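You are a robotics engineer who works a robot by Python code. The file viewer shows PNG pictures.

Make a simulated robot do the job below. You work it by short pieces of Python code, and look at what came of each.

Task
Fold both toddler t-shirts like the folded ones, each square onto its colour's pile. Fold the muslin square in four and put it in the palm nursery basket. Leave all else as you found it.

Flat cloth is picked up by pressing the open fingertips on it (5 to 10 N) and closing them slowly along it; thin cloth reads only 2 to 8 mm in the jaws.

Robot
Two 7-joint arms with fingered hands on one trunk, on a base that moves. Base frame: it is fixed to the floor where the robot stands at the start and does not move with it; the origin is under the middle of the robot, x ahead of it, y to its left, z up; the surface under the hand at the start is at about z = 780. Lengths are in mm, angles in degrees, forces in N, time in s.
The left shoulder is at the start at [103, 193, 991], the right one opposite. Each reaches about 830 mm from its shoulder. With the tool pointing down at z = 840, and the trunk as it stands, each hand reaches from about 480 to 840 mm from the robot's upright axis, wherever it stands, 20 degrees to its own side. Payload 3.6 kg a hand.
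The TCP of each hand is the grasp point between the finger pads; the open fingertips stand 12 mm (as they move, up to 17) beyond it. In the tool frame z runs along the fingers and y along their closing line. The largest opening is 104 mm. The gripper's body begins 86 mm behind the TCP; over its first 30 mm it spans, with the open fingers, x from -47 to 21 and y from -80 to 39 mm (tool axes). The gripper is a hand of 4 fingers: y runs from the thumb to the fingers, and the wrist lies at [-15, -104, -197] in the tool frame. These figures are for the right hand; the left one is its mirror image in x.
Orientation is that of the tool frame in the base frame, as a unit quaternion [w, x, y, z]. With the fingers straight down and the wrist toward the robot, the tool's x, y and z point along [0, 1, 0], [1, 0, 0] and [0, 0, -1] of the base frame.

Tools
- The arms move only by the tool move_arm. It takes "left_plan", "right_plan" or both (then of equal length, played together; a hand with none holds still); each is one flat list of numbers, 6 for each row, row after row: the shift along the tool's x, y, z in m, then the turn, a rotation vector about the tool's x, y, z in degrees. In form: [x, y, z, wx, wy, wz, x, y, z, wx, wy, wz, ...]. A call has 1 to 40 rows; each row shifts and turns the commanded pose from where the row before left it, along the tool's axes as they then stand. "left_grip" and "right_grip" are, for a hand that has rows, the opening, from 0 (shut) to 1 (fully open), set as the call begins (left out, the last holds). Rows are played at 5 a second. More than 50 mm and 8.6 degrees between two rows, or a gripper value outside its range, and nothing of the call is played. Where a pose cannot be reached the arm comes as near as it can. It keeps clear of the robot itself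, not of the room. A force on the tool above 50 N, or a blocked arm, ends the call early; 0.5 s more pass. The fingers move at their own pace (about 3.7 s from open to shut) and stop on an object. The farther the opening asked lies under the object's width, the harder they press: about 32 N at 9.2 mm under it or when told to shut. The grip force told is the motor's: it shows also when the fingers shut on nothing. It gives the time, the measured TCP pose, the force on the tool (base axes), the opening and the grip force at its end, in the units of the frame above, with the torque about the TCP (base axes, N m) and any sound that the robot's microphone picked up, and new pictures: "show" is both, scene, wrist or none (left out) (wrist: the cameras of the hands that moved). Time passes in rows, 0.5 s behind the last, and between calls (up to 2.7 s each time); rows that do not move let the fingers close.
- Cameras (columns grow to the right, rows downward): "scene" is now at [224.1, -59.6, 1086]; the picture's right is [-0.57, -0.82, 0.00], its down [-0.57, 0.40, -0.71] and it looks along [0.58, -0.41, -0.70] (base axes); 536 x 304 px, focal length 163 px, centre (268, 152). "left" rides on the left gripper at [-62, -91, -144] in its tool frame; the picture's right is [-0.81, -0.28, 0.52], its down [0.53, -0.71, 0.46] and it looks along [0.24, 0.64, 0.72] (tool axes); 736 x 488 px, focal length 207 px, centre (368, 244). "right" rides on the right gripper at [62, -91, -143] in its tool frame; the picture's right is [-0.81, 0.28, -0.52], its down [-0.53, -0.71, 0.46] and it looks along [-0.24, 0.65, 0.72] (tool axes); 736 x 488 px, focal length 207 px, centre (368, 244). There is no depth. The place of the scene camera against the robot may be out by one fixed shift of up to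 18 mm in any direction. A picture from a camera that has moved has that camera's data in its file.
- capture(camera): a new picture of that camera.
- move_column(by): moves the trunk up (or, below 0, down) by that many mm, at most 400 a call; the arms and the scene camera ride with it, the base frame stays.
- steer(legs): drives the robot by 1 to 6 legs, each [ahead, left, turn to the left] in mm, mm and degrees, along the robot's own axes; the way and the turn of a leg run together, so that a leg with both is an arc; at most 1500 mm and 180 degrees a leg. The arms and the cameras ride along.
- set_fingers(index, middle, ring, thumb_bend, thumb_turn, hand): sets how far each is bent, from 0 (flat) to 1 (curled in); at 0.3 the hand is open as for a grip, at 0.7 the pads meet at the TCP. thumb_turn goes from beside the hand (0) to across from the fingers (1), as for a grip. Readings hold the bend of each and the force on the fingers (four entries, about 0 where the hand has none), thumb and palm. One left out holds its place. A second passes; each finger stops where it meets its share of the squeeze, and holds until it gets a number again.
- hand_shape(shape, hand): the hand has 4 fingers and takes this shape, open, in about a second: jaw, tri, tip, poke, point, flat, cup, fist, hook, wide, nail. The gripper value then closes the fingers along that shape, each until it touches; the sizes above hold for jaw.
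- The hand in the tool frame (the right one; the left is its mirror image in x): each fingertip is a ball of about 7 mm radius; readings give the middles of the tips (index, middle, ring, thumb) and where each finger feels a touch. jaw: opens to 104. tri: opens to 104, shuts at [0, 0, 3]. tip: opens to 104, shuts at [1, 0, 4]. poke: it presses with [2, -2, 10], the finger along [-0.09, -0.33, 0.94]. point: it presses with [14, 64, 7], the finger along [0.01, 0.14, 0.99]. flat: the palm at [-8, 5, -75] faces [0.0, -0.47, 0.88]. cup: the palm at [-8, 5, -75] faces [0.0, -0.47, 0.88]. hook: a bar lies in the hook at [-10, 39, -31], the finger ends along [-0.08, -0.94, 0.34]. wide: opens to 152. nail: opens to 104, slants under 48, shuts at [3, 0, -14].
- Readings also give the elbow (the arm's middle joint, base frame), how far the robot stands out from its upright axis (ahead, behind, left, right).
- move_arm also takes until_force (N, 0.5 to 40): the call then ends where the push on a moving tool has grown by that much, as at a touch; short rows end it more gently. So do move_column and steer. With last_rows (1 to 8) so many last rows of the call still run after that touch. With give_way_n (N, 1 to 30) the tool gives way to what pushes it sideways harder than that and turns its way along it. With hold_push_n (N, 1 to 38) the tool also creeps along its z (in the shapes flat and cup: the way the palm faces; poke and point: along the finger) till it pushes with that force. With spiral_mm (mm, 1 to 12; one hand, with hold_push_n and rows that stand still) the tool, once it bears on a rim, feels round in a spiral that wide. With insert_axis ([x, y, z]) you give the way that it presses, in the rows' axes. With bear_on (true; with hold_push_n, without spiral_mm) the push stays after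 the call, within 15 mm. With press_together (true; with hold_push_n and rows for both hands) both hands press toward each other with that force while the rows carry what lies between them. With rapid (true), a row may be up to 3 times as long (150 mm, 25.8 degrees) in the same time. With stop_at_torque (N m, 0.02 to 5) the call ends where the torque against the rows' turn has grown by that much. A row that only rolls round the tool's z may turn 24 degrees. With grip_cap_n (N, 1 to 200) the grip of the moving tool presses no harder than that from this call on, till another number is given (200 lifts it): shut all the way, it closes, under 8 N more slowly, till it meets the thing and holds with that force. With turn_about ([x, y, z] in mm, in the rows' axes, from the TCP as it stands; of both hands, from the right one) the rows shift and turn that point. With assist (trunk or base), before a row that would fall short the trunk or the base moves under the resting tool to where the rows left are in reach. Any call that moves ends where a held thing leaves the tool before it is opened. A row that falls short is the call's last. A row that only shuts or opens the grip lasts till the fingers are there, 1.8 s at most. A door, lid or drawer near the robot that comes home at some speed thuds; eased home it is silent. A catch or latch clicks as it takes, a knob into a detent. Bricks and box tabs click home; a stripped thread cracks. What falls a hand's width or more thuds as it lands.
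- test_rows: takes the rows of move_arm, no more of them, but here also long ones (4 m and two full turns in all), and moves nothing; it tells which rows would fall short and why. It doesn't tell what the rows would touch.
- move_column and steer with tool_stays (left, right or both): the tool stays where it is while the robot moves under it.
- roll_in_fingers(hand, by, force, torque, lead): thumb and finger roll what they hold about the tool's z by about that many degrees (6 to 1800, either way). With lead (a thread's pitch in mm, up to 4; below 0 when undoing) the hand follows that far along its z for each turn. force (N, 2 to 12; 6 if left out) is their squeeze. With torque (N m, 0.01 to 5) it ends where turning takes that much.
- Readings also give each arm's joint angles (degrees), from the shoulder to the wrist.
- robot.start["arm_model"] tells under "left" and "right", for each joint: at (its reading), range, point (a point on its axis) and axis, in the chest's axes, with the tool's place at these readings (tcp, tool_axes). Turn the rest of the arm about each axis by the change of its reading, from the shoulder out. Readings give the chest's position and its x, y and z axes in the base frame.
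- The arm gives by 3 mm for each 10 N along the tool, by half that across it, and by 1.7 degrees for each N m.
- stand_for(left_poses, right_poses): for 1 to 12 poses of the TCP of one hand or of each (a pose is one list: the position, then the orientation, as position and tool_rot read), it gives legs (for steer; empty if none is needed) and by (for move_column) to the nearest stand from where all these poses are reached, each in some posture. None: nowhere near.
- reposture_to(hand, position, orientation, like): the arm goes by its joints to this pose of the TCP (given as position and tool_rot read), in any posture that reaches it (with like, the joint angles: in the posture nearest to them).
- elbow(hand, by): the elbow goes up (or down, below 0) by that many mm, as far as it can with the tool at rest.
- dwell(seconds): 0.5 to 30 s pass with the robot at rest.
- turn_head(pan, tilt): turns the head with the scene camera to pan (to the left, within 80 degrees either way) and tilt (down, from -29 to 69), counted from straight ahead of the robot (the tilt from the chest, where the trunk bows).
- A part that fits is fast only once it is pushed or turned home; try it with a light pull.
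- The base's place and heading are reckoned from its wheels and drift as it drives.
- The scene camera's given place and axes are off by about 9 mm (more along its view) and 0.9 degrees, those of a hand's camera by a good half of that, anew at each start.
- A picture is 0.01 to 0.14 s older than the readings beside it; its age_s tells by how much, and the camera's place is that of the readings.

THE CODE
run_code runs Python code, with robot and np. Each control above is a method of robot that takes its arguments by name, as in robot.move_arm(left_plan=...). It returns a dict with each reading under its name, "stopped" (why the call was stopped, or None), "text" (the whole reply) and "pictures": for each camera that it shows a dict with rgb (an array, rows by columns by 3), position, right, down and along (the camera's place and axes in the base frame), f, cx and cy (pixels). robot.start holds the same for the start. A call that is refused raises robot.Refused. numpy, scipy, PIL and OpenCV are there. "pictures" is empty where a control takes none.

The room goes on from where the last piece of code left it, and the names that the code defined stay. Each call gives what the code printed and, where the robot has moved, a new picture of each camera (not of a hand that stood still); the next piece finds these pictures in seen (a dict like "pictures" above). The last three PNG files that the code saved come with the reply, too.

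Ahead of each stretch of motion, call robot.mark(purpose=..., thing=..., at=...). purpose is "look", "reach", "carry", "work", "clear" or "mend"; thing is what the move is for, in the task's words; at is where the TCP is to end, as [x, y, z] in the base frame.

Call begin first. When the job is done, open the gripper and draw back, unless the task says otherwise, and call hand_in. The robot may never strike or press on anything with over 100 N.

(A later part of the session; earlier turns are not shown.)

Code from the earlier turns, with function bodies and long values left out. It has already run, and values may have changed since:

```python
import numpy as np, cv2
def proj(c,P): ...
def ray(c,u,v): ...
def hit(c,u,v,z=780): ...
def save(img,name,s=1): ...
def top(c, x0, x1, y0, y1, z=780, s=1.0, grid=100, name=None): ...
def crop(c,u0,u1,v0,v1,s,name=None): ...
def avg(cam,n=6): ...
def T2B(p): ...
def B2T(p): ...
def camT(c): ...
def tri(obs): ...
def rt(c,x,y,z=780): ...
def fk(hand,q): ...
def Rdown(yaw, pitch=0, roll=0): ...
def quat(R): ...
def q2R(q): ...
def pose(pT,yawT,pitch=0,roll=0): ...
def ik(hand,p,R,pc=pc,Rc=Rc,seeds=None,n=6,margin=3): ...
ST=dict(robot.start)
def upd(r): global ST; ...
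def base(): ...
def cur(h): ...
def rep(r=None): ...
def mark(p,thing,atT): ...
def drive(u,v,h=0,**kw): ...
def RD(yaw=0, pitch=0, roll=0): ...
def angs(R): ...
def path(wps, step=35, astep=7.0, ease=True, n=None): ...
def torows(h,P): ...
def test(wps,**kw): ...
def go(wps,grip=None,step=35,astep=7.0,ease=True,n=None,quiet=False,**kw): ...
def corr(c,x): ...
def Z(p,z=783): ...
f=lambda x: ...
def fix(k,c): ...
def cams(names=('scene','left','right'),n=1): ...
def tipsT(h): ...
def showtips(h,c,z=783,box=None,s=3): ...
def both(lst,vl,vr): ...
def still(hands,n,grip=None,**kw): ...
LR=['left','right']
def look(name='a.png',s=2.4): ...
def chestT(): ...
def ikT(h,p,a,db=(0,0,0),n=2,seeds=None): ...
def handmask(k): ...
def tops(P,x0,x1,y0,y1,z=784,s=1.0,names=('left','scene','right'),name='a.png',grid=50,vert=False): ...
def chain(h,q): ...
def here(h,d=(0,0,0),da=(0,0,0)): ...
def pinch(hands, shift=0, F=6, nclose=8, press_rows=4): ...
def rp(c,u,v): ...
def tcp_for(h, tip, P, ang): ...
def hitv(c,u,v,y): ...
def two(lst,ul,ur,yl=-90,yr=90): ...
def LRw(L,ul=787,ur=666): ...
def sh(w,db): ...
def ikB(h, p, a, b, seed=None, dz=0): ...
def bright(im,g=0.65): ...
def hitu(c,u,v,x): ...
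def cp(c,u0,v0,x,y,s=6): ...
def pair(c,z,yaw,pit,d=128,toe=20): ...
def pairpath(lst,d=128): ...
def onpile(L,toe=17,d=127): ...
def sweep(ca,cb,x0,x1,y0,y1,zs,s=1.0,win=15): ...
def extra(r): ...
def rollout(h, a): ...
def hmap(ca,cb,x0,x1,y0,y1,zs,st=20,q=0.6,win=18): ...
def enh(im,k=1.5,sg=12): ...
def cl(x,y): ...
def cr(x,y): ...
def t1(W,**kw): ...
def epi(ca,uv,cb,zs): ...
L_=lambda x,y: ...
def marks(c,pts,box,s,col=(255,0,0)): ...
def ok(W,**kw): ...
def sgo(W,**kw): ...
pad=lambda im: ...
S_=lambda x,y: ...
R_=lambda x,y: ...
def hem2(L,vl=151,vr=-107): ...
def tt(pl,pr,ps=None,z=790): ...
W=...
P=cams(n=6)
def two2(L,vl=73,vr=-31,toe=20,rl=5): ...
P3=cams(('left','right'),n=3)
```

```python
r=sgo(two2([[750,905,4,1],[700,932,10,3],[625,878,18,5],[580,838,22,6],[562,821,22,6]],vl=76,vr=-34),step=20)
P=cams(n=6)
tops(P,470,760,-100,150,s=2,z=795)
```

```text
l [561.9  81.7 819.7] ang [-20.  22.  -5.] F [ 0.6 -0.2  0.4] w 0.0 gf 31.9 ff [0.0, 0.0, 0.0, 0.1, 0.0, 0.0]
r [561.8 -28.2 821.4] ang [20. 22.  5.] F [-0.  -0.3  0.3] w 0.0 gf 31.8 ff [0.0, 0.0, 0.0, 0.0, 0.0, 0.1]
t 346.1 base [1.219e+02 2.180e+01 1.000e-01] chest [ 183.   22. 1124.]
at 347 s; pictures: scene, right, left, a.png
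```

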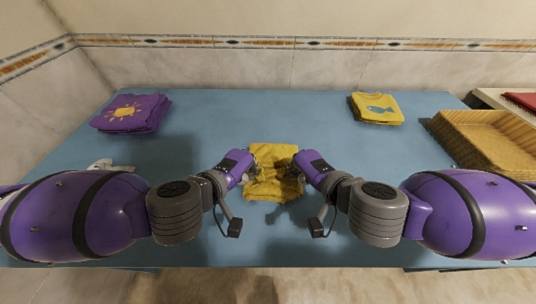

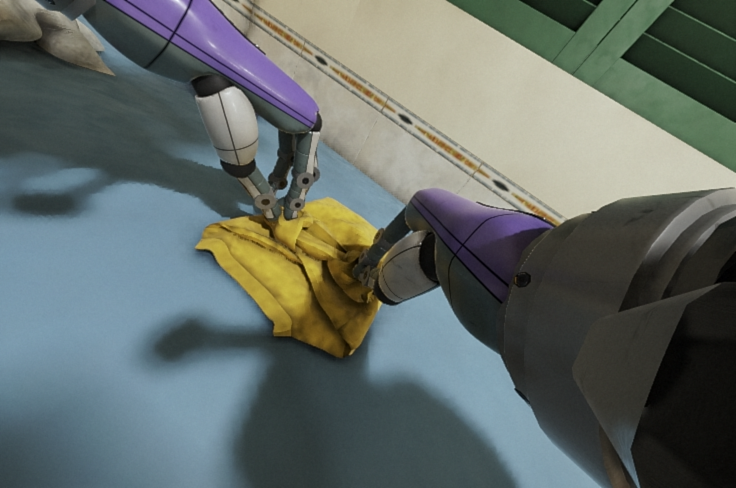

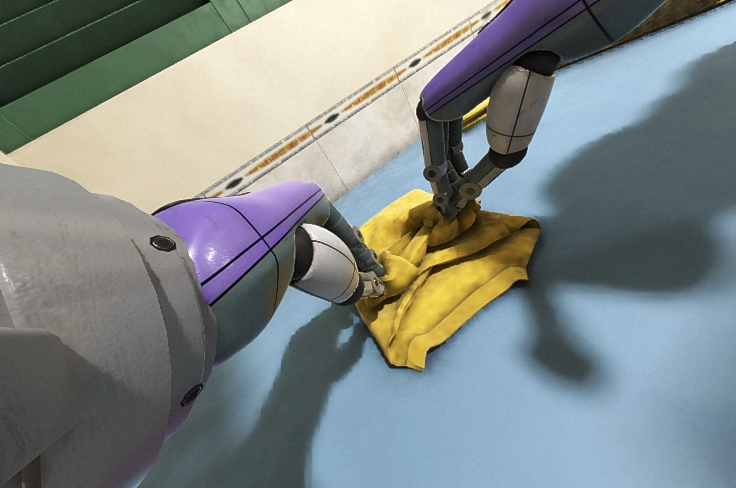

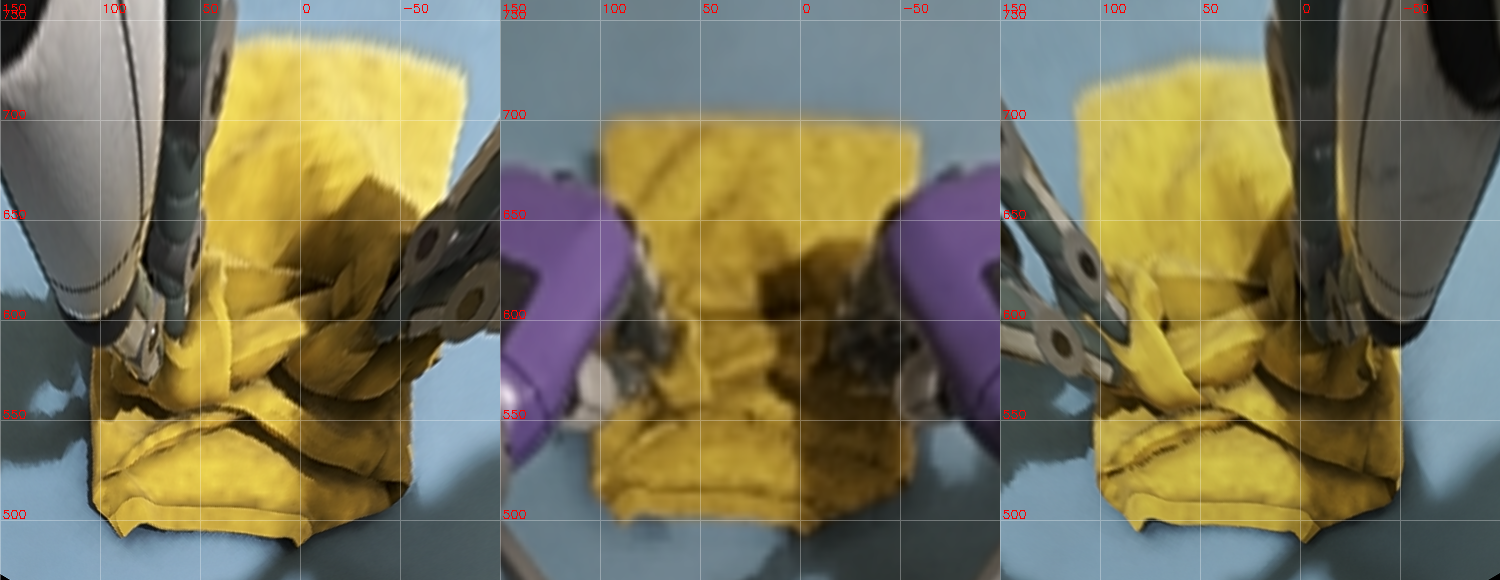

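```python
mark('clear','yellow t-shirt',[520,-45,890])
Wb=two2([[528,817,6,6],[505,812,-4,6],[486,808,-8,6],[486,840,-6,6]],vl=73,vr=-31)
Wb['left']+=[[520,105,890,-20,0,-5]];Wb['right']+=[[520,-50,890,20,0,5]]
r=go(two2([[556,821,20,6]],vl=76,vr=-34),n=2,ease=False,quiet=True)
r=go(two2([[548,823,12,6]],vl=75,vr=-33),n=5,ease=False,grip=0.25,quiet=True)
r=sgo(Wb,step=14)
P=cams(n=6)
tops(P,460,760,-100,150,s=2,z=797)
```

```text
14 rows: left hand would fall short: row 9 (row 9: joint 4 at its end (1 is at the shoulder); short by 11.0 mm and 1.0 degrees; the last pose is in reach with the trunk moved by 50.0 mm; with assist the robot looks for a place from which the rows are in reach) | right hand would fall short: row 10 (row 10: joint 4 at its end (1 is at the shoulder); short by 14.0 mm and 1.0 degrees; the last pose is in reach with the trunk moved by 50.0 mm; with assist the robot looks for a place from which the rows are i
Traceback (most recent call last):
  File "code107", line 7, in <module>
    r=sgo(Wb,step=14)
  File "code79", line 11, in sgo
    if not ok(W,**pk): raise RuntimeError('not in reach')
                       ^^^^^^^^^^^^^^^^^^^^^^^^^^^^^^^^^^
RuntimeError: not in reach
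at 350 s; pictures: scene, right, left
```

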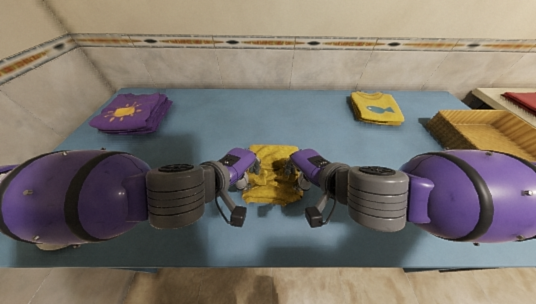

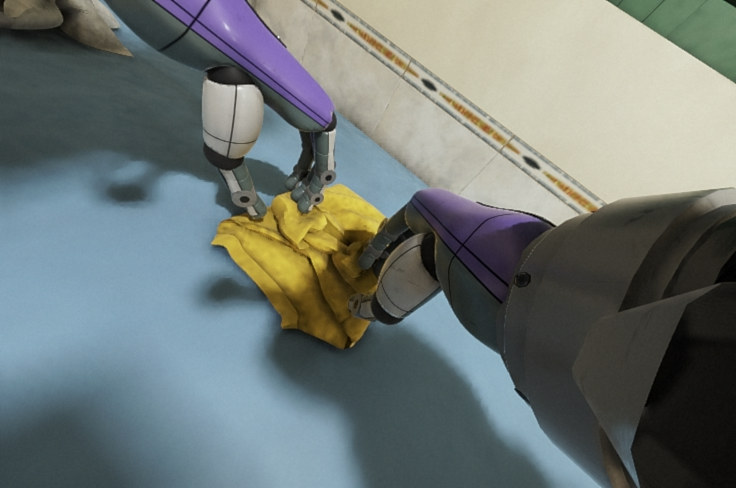

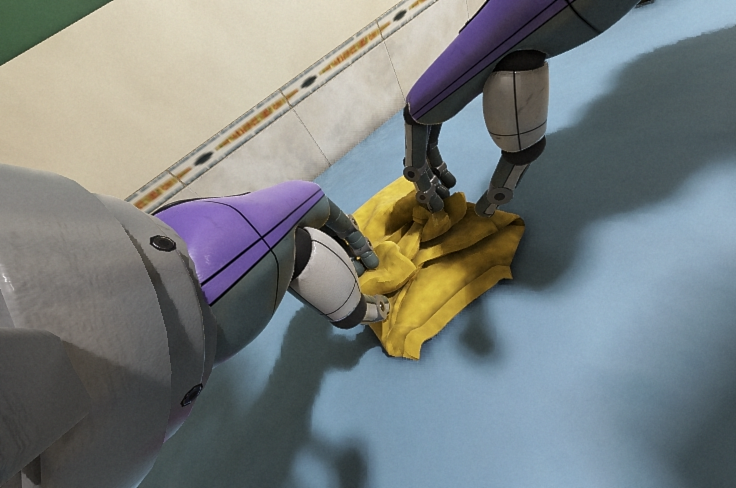

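```python
Wb=two2([[530,818,2,6],[508,816,-12,6],[488,815,-22,6],[492,845,-22,6]],vl=73,vr=-31,toe=22)
Wb['left']+=[[545,105,890,-22,-5,-5]];Wb['right']+=[[545,-50,890,22,-5,5]]
r=sgo(Wb,step=14,astep=5)
P=cams(n=6)
tops(P,460,760,-100,150,s=2,z=797)
```

```text
l [545.1 105.1 890.6] ang [-22.  -5.  -5.] F [ 0.3 -0.3  0. ] w 27.7 gf 0.0 ff [0.0, 0.0, 0.1, 0.0, 0.0, 0.0]
r [544.6 -49.6 890.5] ang [22. -5.  5.] F [ 0.2 -0.5  0.1] w 27.4 gf 0.1 ff [0.0, 0.1, 0.0, 0.0, 0.0, 0.0]
t 354.4 base [1.219e+02 2.180e+01 1.000e-01] chest [ 183.   22. 1126.]
at 354 s; pictures: scene, right, left, a.png
```

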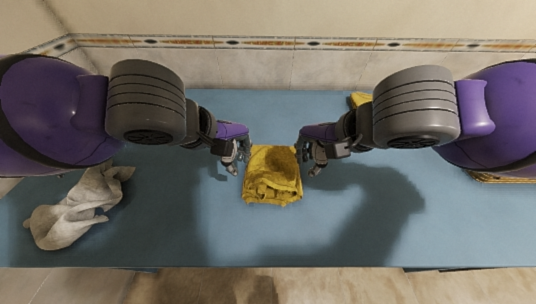

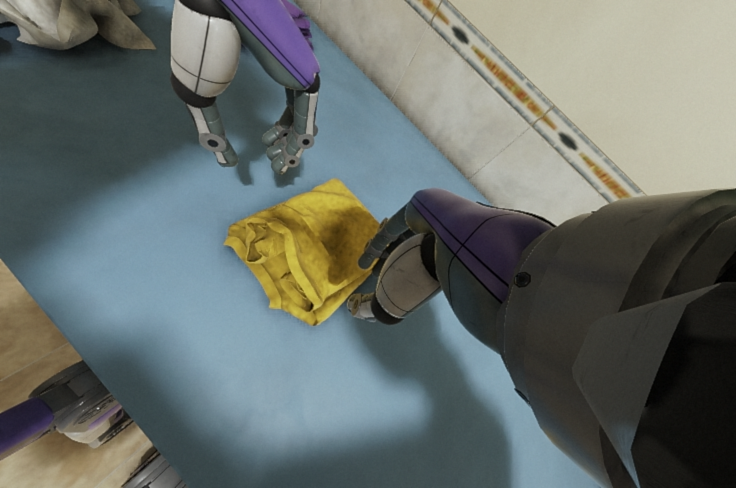

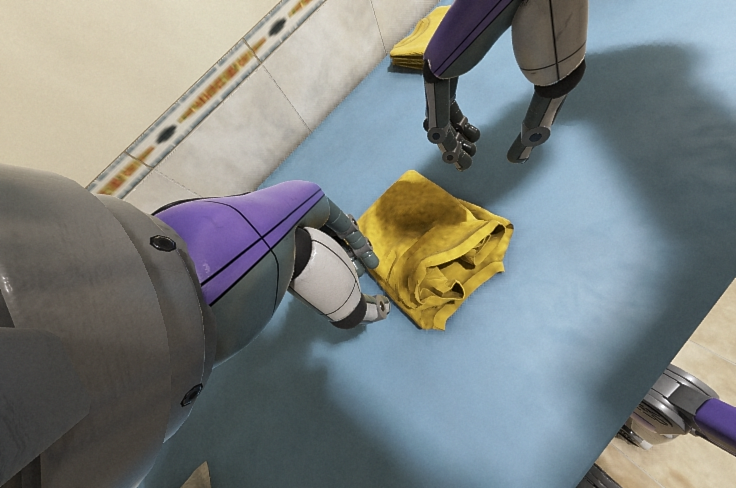

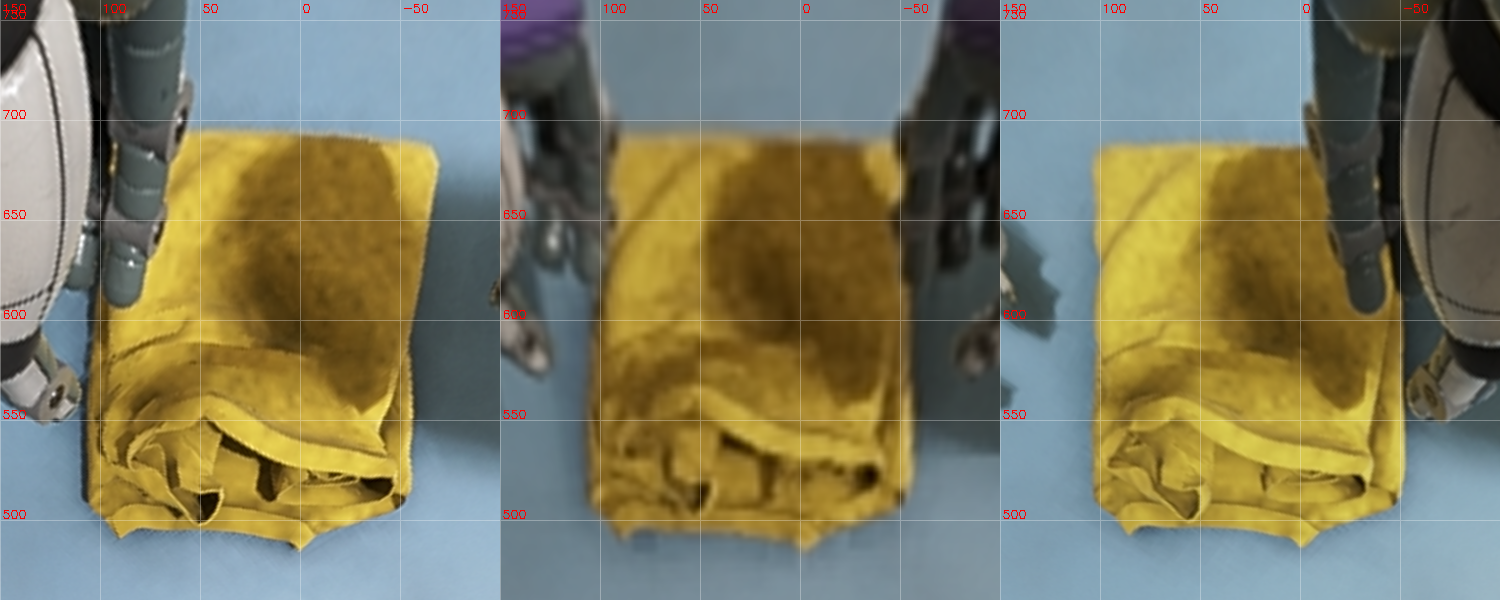

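```python
print(base(), cur('left'), cur('right'))
```

```text
[1.21870831e+02 2.18162930e+01 1.00000000e-01] (array([545.13849156, 105.05172546, 890.6       ]), array([[ 0.36340371,  0.92465082, -0.11383588],
       [ 0.92782949, -0.37023682, -0.04535565],
       [-0.08408438, -0.08913788, -0.99246373]])) (array([544.60022945, -49.62952833, 890.5       ]), array([[-0.36620053,  0.92364946, -0.1129993 ],
       [ 0.92654856,  0.37316262,  0.04751247],
       [ 0.08605198, -0.08730025, -0.99245842]]))
at 354 s; pictures: none, as the robot has not moved
```

```python
P=cams(n=4)
save(np.vstack([np.asarray(P['left']['rgb']).astype(np.uint8),np.asarray(P['right']['rgb']).astype(np.uint8)]),'a.png')
save(cv2.resize(np.asarray(P['scene']['rgb']).astype(np.uint8),None,fx=2.5,fy=2.5,interpolation=cv2.INTER_CUBIC),'b.png')
tops(P,430,760,-130,180,z=795,s=1.6,name='c.png')
```

```text
at 354 s; pictures: a.png, b.png, c.png
```

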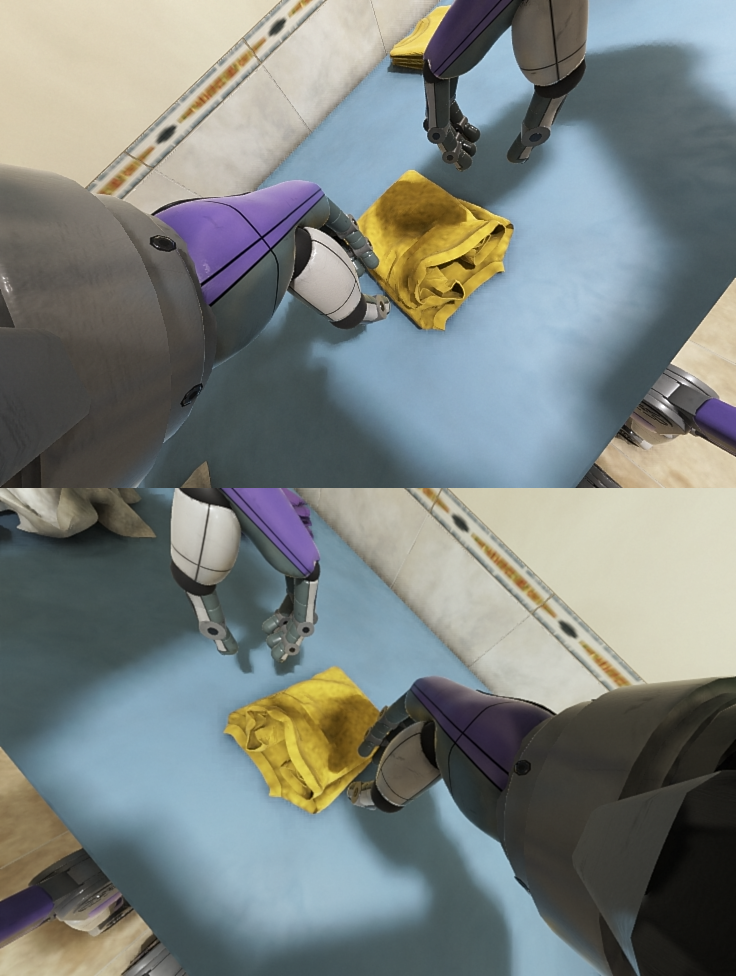

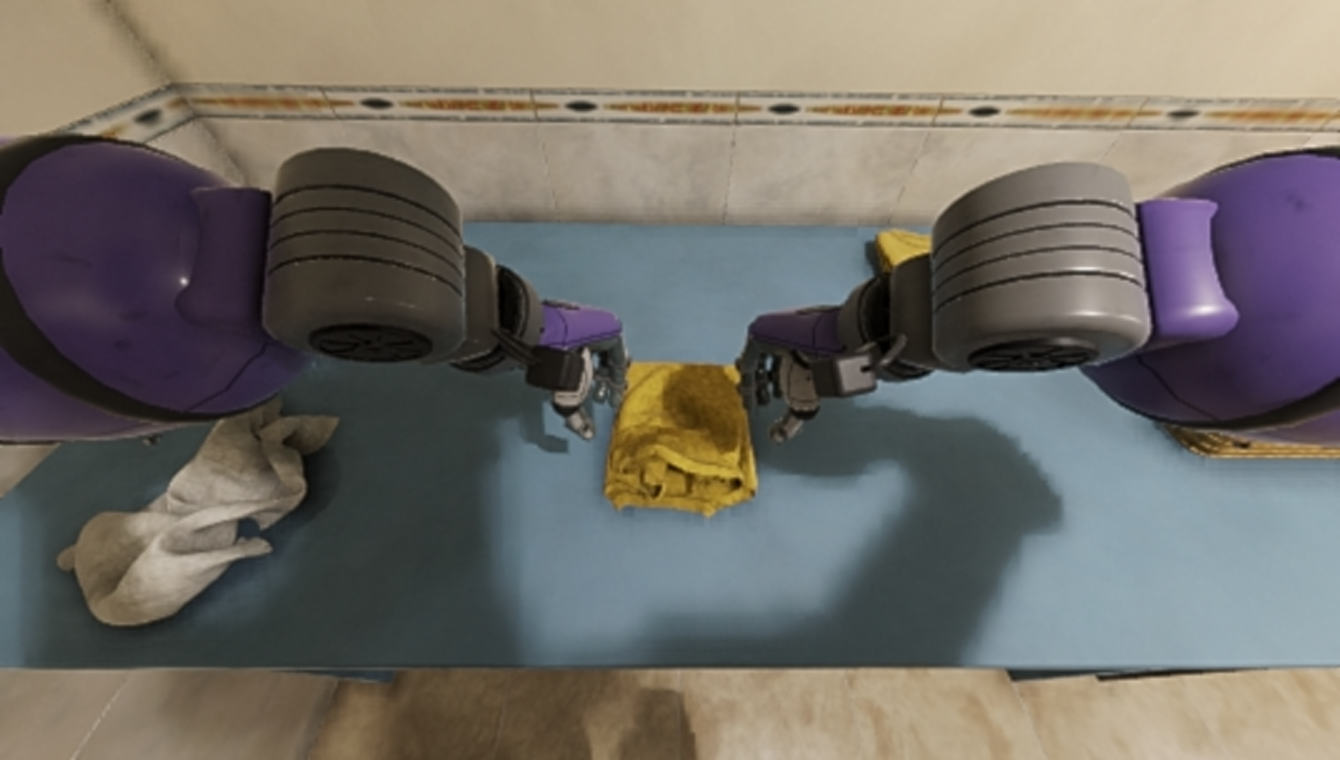

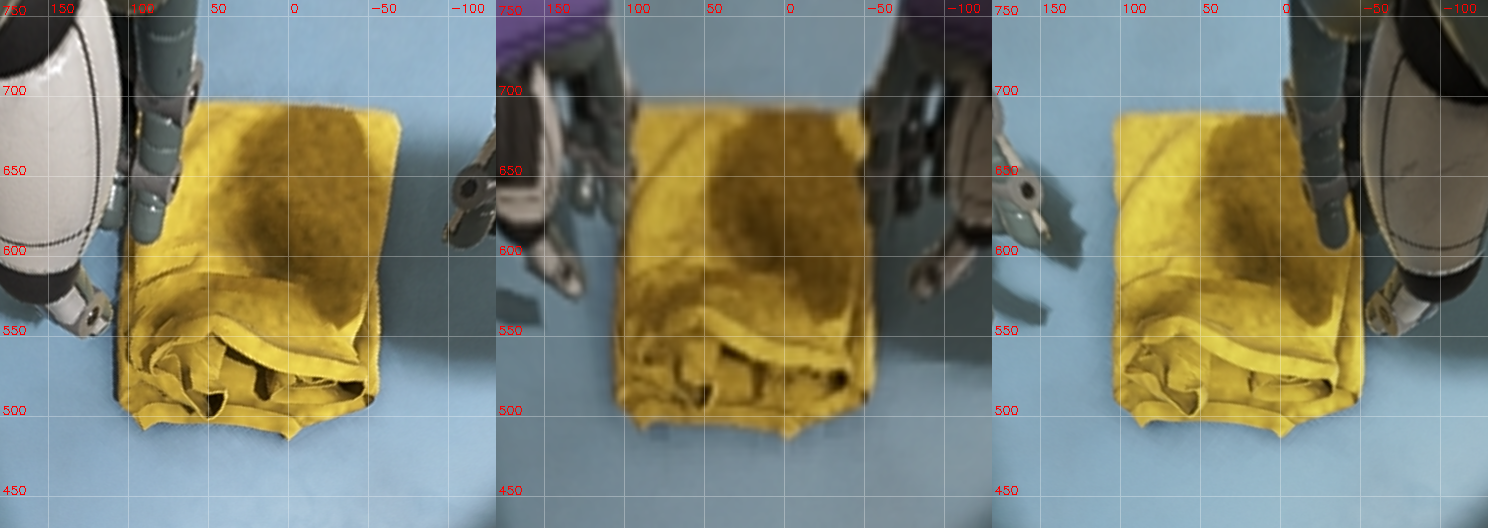

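```python
a=np.asarray(P['left']['rgb']).astype(np.uint8)[160:345,345:530]
b=np.asarray(P['right']['rgb']).astype(np.uint8)[160:345,210:395]
save(np.hstack([cv2.resize(x,None,fx=4.5,fy=4.5,interpolation=cv2.INTER_CUBIC) for x in (a,b)]),'a.png')
hmap(P['left'],P['right'],480,700,-70,120,np.arange(778,835,1.5),st=10,win=12)
```

```text
      110  100   90   80   70   60   50   40   30   20   10    0  -10  -20  -30  -40  -50  -60
 690    .    .    .    .    .    .    .    .  799  808  806    .    .    .    .  785  784  785
 680    .    .    .    .    .    .    .    .  808  815    .    .    .    .    .  790  790  790
 670    .    .    .    .    .  778    .    .  815  809  808    .    .    .    .    .  791  793
 660  826  812    .    .    .    .  814  818    .  817  815    .    .    .    .  785  796  809
 650    .    .    .    .    .  808  814  821  823  826  827    .  806    .    .    .    .  806
 640    .  806    .    .    .  815  817  824    .    .    .    .    .  833    .    .    .  802
 630  809  806    .    .    .    .  817    .  818  794    .    .    .    .    .    .  790    .
 620    .  799  800    .    .  826  814    .    .    .    .    .    .    .    .  778    .    .
 610    .    .    .    .  832    .    .    .  814  812    .    .    .    .    .  827  826    .
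 600    .    .    .    .  832    .    .    .  818  815  790  793    .    .    .    .  809    .
 590    .  808  809  803    .    .    .    .  815  814  812    .    .    .    .    .  803  803
 580  793    .  806  805  806    .  824  823    .  817  815  817  818    .    .    .  803  803
 570    .    .  802  808  809  805  812  805    .  820  824    .  812  818  821    .  806    .
 560    .    .    .  812  812  815  814    .  827  811  811  811  811  814  817    .  806    .
 550  788  803  806  815  820  823  823    .    .  812  811  811  812  815  811  811  806    .
 540    .    .    .    .  824  823  823  821  824  821  818  815  814  814  808  808  805  803
 530    .    .    .  823  808  809    .  820  818  818  823  821  817  814  811    .  803  802
 520  785    .  802  806  811  812  815    .  794  796  809  830  817  815  821    .  829    .
 510  785    .  794  800    .    .  814  815    .    .    .  811  817  815  821    .  803  805
 500    .    .  793  796  785  782  812  814  788  785    .  793    .  815  817    .  802  803
 490  796    .    .  794  791  787  812    .  778  778  794  796    .  812  802  793  785    .
at 354 s; pictures: a.png
```

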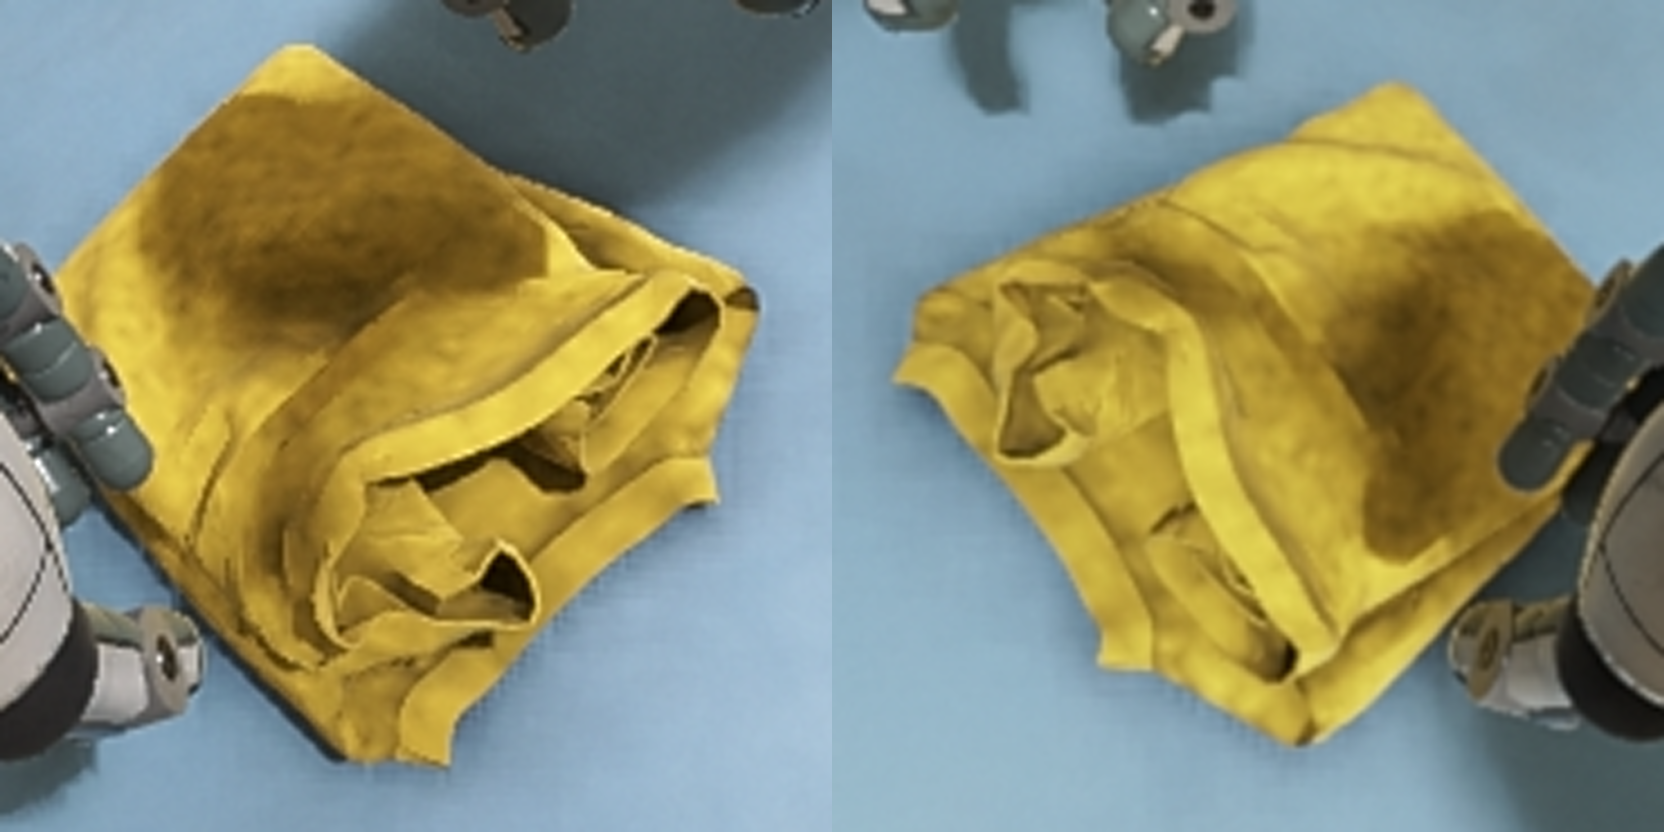

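```python
aL=(-18,-16,-3);aR=(25,-3,6)
print(np.array(ST['left_fingertips']),np.array(ST['right_fingertips']))
L1=tcp_for('left',1,(568,42,850),aL);L2=tcp_for('left',1,(568,42,828),aL)
R1=[645,-28,850,*aR];R2=[648,-28,812,*aR]
print(L1,L2)
W={'left':[L1,L2],'right':[R1,R2]}
print(ok(W))
mark('reach','yellow t-shirt',L2[:3])
r=sgo(W)
r=go({'right':[here('right',(0,0,-14))]},step=3,until_force=2.5,ease=False)
print(tipsT('left').round(),tipsT('right').round())
```

```text
[[ -5.2  20.1   3.7]
 [ 11.   20.    3.9]
 [ 28.   20.7  -0.8]
 [ -0.5 -20.4   3.1]] [[  6.7  19.4   3.7]
 [-10.9  19.4   4.3]
 [-27.9  20.   -0.3]
 [  0.1 -21.3   2.9]]
[np.float64(547.5561487633706), np.float64(37.306990579542045), np.float64(859.8099240157129), -18, -16, -3] [np.float64(547.5561487633706), np.float64(37.306990579542045), np.float64(837.8099240157129), -18, -16, -3]
True
l [547.4  37.6 837.3] ang [-18. -16.  -3.] F [ 0.3 -0.1  0. ] w 27.7 gf 0.2 ff [0.0, 0.2, 0.0, 0.0, 0.0, 0.1]
r [648.7 -28.5 811.8] ang [25. -3.  6.] F [ 0.4 -0.1  0.2] w 27.4 gf 0.1 ff [0.0, 0.0, 0.1, 0.0, 0.0, 0.1]
t 356.2 base [1.219e+02 2.180e+01 1.000e-01] chest [ 183.   22. 1126.]
STOPPED: stopped in row 5 (right hand): the force on the tool changed by as much as was asked; the commanded pose now lies on the row's line, as far along as the tool got
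l [547.3  37.8 837.7] ang [-18. -16.  -3.] F [ 0.4 -0.1 -0.1] w 27.7 gf 0.0 ff [0.0, 0.0, 0.0, 0.1, 0.0, 0.0]
r [648.3 -28.4 803.6] ang [25. -3.  6.] F [ 0.4 -0.5  2.4] w 25.3 gf 0.0 ff [0.0, 0.0, 0.1, 0.0, 0.0, 0.0]
t 357.8 base [1.219e+02 2.180e+01 1.000e-01] chest [ 183.   22. 1125.]
[[563.  27. 829.]
 [568.  43. 828.]
 [575.  58. 831.]
 [528.  43. 840.]] [[663. -14. 800.]
 [670. -31. 797.]
 [678. -45. 800.]
 [629. -37. 802.]]
at 358 s; pictures: scene, right, left
```

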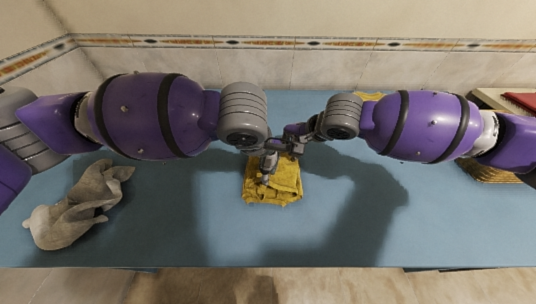

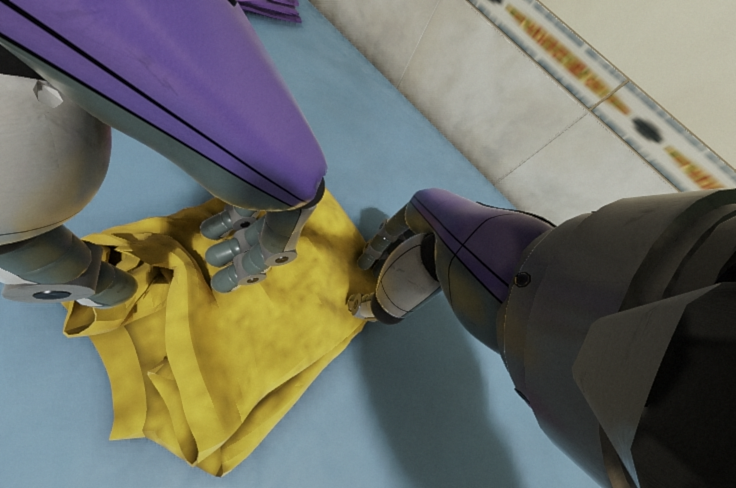

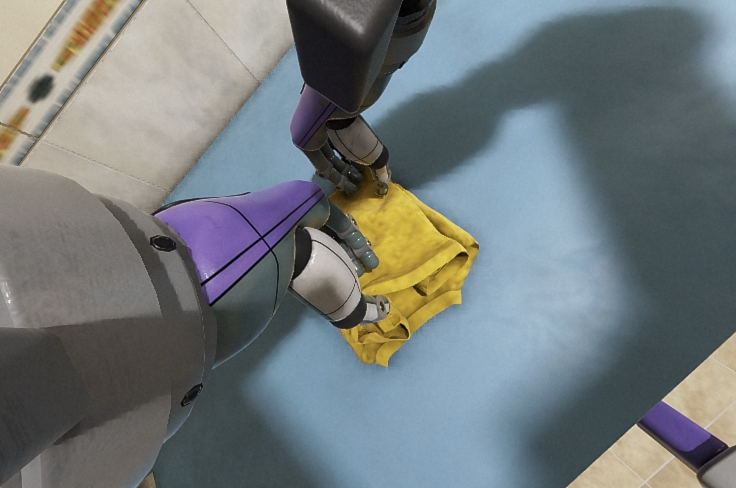

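```python
W={'left':[tcp_for('left',1,(562,42,808),aL),tcp_for('left',1,(535,42,807),aL)]}
mark('work','yellow t-shirt',W['left'][-1][:3])
r=sgo(W,step=7,until_force=3)
print(tipsT('left').round())
P=cams(n=2)
a=np.asarray(P['right']['rgb']).astype(np.uint8)[160:488,20:400]
save(cv2.resize(a,None,fx=3,fy=3,interpolation=cv2.INTER_CUBIC),'a.png')
```

```text
l [514.5  37.6 816.7] ang [-18. -16.  -3.] F [ 0.5 -0.2  0. ] w 27.7 gf 0.0 ff [0.1, 0.0, 0.0, 0.0, 0.0, 0.0]
r [648.4 -28.6 803.5] ang [25. -3.  6.] F [ 0.2 -0.3  2.3] w 24.1 gf 0.1 ff [0.1, 0.0, 0.0, 0.0, 0.0, 0.0]
t 360.4 base [1.219e+02 2.180e+01 1.000e-01] chest [ 183.   22. 1125.]
[[530.  27. 808.]
 [535.  42. 807.]
 [542.  58. 810.]
 [495.  43. 819.]]
at 360 s; pictures: scene, left, a.png
```

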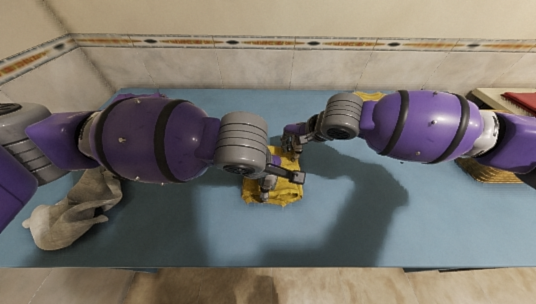

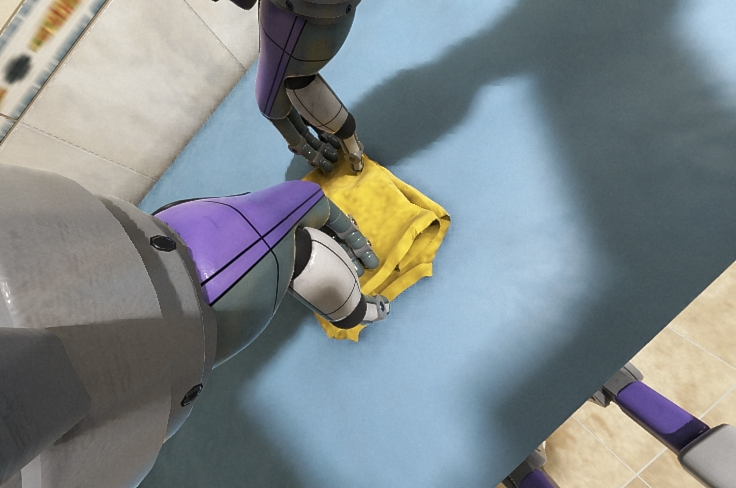

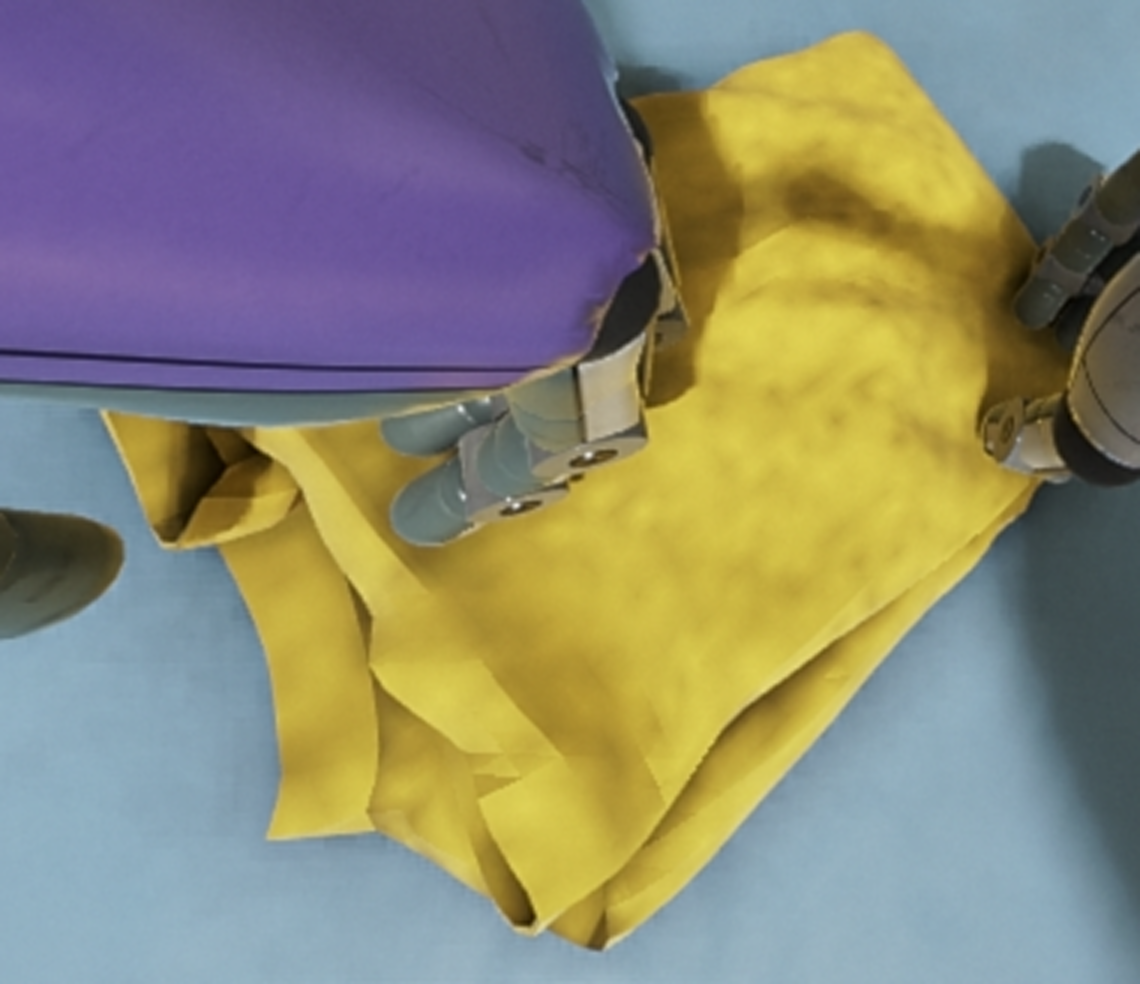

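```python
W={'left':[here('left',(-8,4,22)),[520,70,850,-20,-6,-5],[527,77,850,-20,-2,-5]],
   'right':[here('right',(0,0,35)),[590,-34,860,22,-3,5],[529,-29,850,20,-2,5]]}
mark('reach','yellow t-shirt',[528,24,850])
r=sgo(W)
P=cams(n=3)
tops(P,450,720,-100,150,z=800,s=2,name='a.png')
a=np.asarray(P['left']['rgb']).astype(np.uint8)[150:420,300:580]
b=np.asarray(P['right']['rgb']).astype(np.uint8)[150:420,156:436]
save(np.hstack([cv2.resize(x,None,fx=3,fy=3,interpolation=cv2.INTER_CUBIC) for x in (a,b)]),'b.png')
print(tipsT('left').round(),tipsT('right').round())
```

```text
l [527.4  77.5 850. ] ang [-20.  -2.  -5.] F [ 0.  -0.4  0.1] w 27.7 gf 0.1 ff [0.0, 0.1, 0.1, 0.0, 0.0, 0.0]
r [528.9 -28.9 849.2] ang [20. -2.  5.] F [ 0.5 -0.3 -0.1] w 26.8 gf 0.1 ff [0.0, 0.0, 0.1, 0.1, 0.0, 0.1]
t 362.3 base [1.219e+02 2.180e+01 1.000e-01] chest [ 183.   22. 1125.]
[[544.  65. 846.]
 [550.  81. 845.]
 [556.  97. 848.]
 [508.  84. 848.]] [[545. -16. 846.]
 [551. -32. 844.]
 [557. -48. 846.]
 [509. -36. 847.]]
at 362 s; pictures: scene, right, left, a.png, b.png
```

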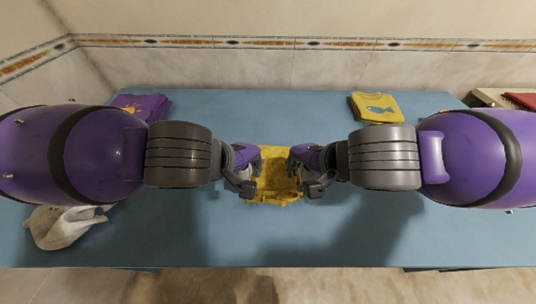

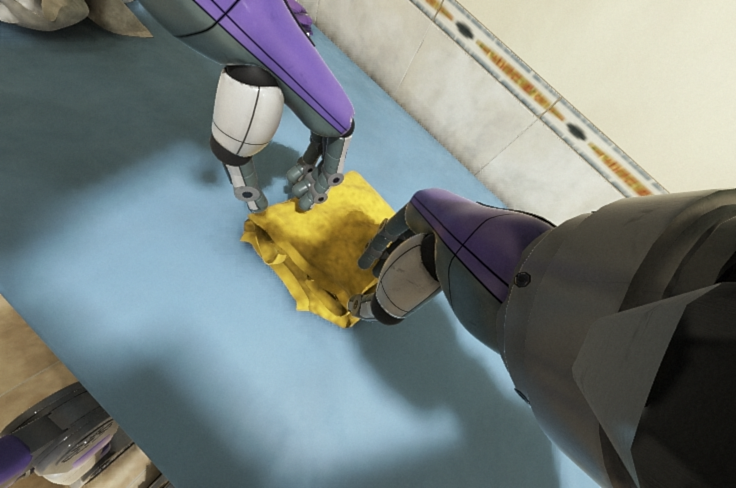

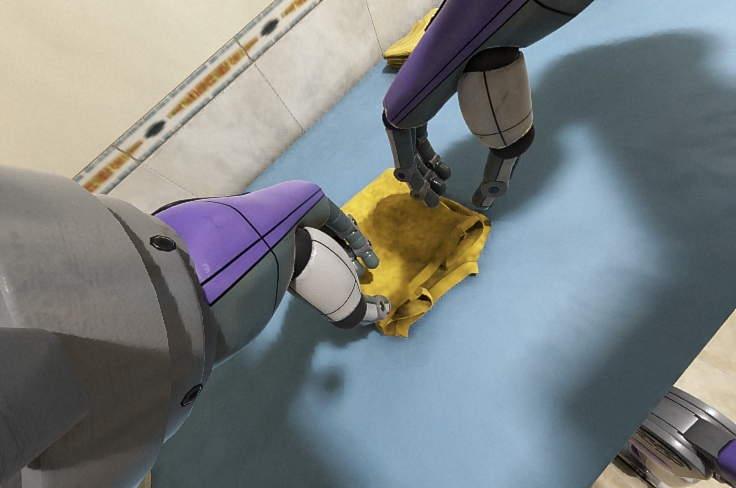

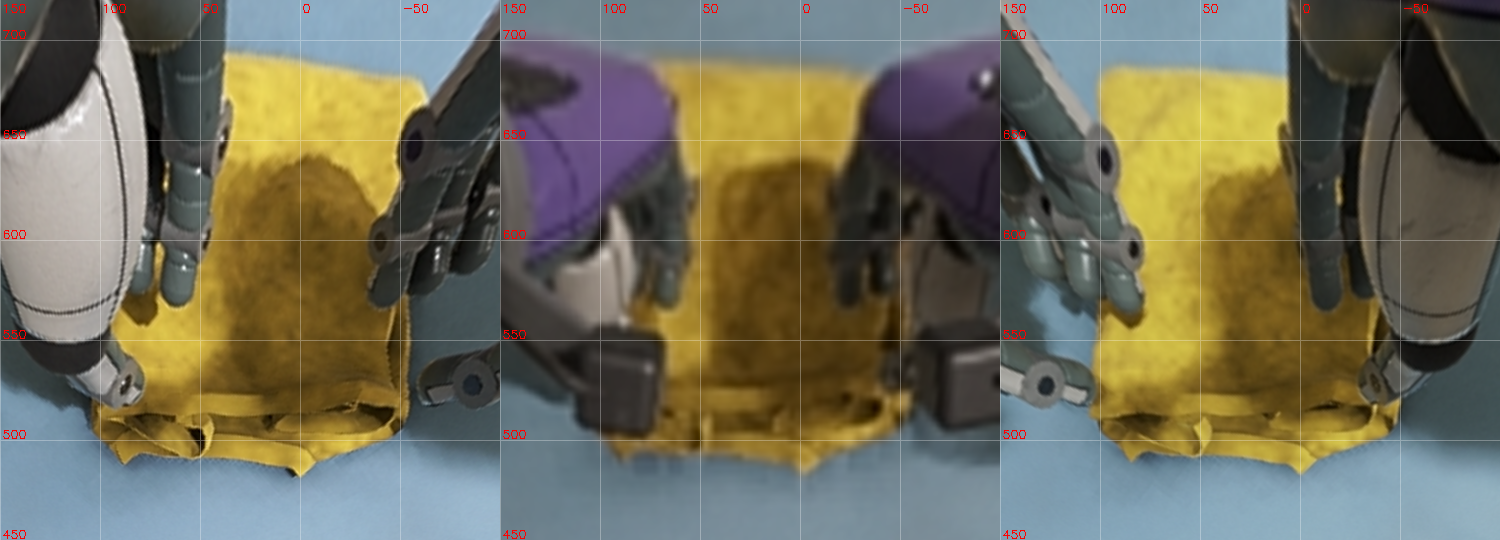

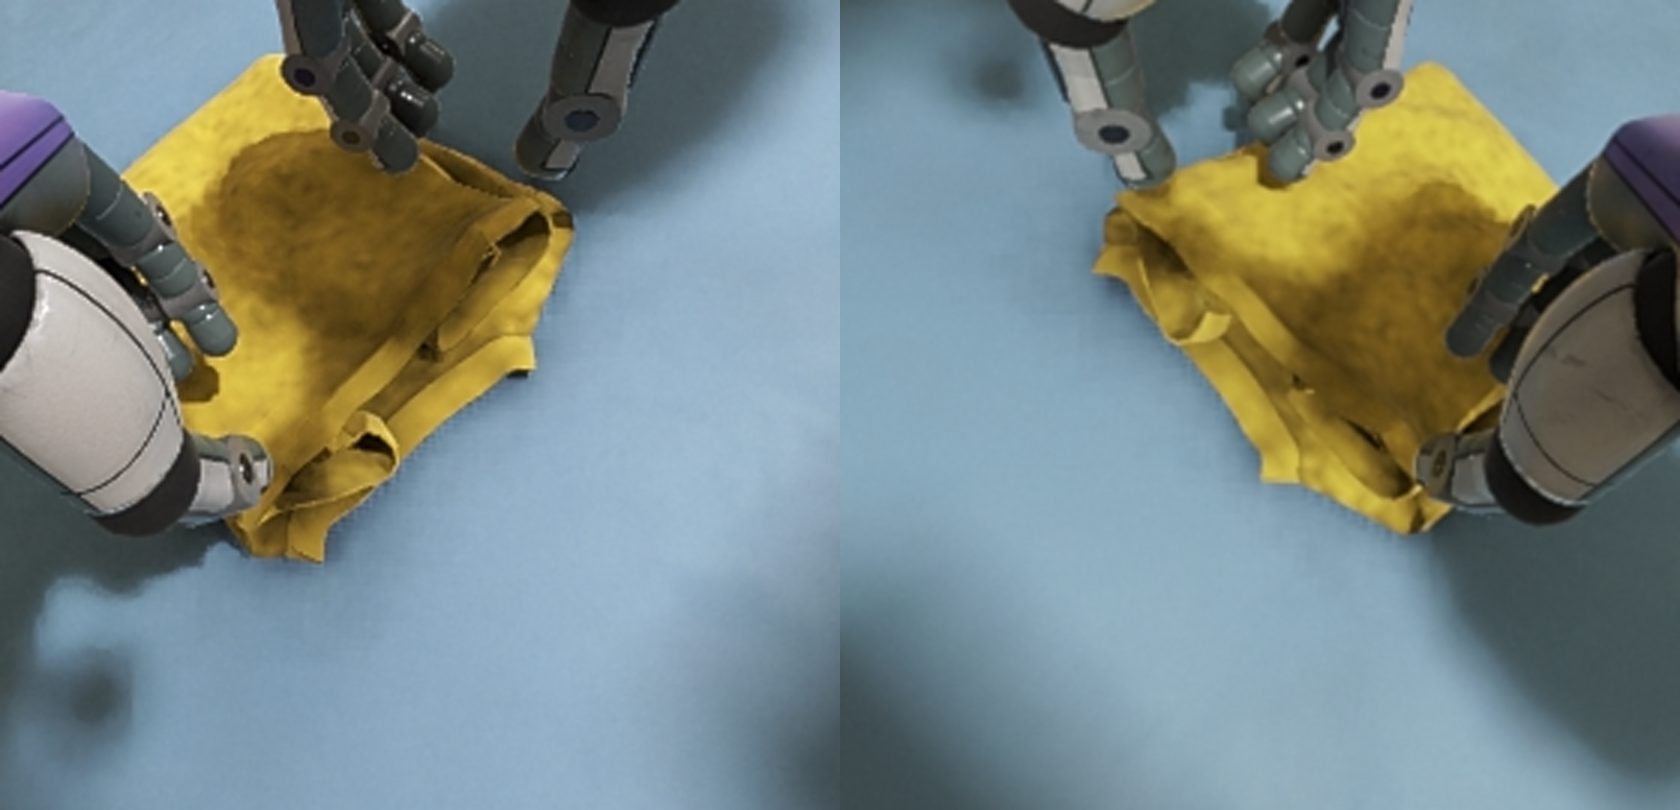

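```python
W={'left':[[530,76,816,-20,-1,-5]],'right':[[531,-24,816,20,-1,5]]}
mark('reach','yellow t-shirt',[530,26,802])
r=sgo(W,quiet=True)
r=go({h:[here(h,(0,0,-18))] for h in LR},step=3,until_force=2,ease=False)
mark('work','yellow t-shirt',[540,26,800])
r=pinch(LR,shift=10,F=6)
print(tipsT('left').round(),tipsT('right').round())
P=cams(n=2)
a=np.asarray(P['left']['rgb']).astype(np.uint8)[150:420,300:580]
b=np.asarray(P['right']['rgb']).astype(np.uint8)[150:420,156:436]
save(np.hstack([cv2.resize(x,None,fx=3,fy=3,interpolation=cv2.INTER_CUBIC) for x in (a,b)]),'b.png')
```

```text
STOPPED: stopped in row 7 (right hand): the force on the tool changed by as much as was asked; the commanded pose now lies on the row's line, as far along as the tool got
l [530.   74.7 801.4] ang [-20.  -1.  -5.] F [ 0.3 -0.1  1.9] w 26.8 gf 0.0 ff [0.1, 0.1, 0.0, 0.0, 0.0, 0.0]
r [530.8 -23.8 801.1] ang [20. -1.  5.] F [ 0.7 -0.6  1.3] w 27.7 gf 0.0 ff [0.0, 0.1, 0.0, 0.0, 0.0, 0.0]
t 365.4 base [1.219e+02 2.180e+01 1.000e-01] chest [ 183.   22. 1125.]
pressed [([530.1, 74.6, 799.3], 5.0), ([531.6, -23.5, 799.5], 4.5)]
l [538.   71.4 798.1] ang [-20.  -1.  -5.] F [-1.3 -0.3  6.9] w 5.3 gf 32.4 ff [0.0, 0.0, 0.0, 0.0, 0.1, 0.1]
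r [539.5 -20.4 798.8] ang [20. -1.  5.] F [-0.8  0.6  5.9] w 0.0 gf 32.0 ff [0.0, 0.0, 0.0, 0.1, 0.1, 0.0]
t 369.3 base [1.218e+02 2.180e+01 1.000e-01] chest [ 182.   22. 1125.]
[[546.  59. 795.]
 [549.  79. 794.]
 [553.  95. 795.]
 [538.  69. 798.]] [[540. -12. 795.]
 [545. -30. 795.]
 [549. -47. 797.]
 [531. -23. 794.]]
at 369 s; pictures: scene, right, left, b.png
```

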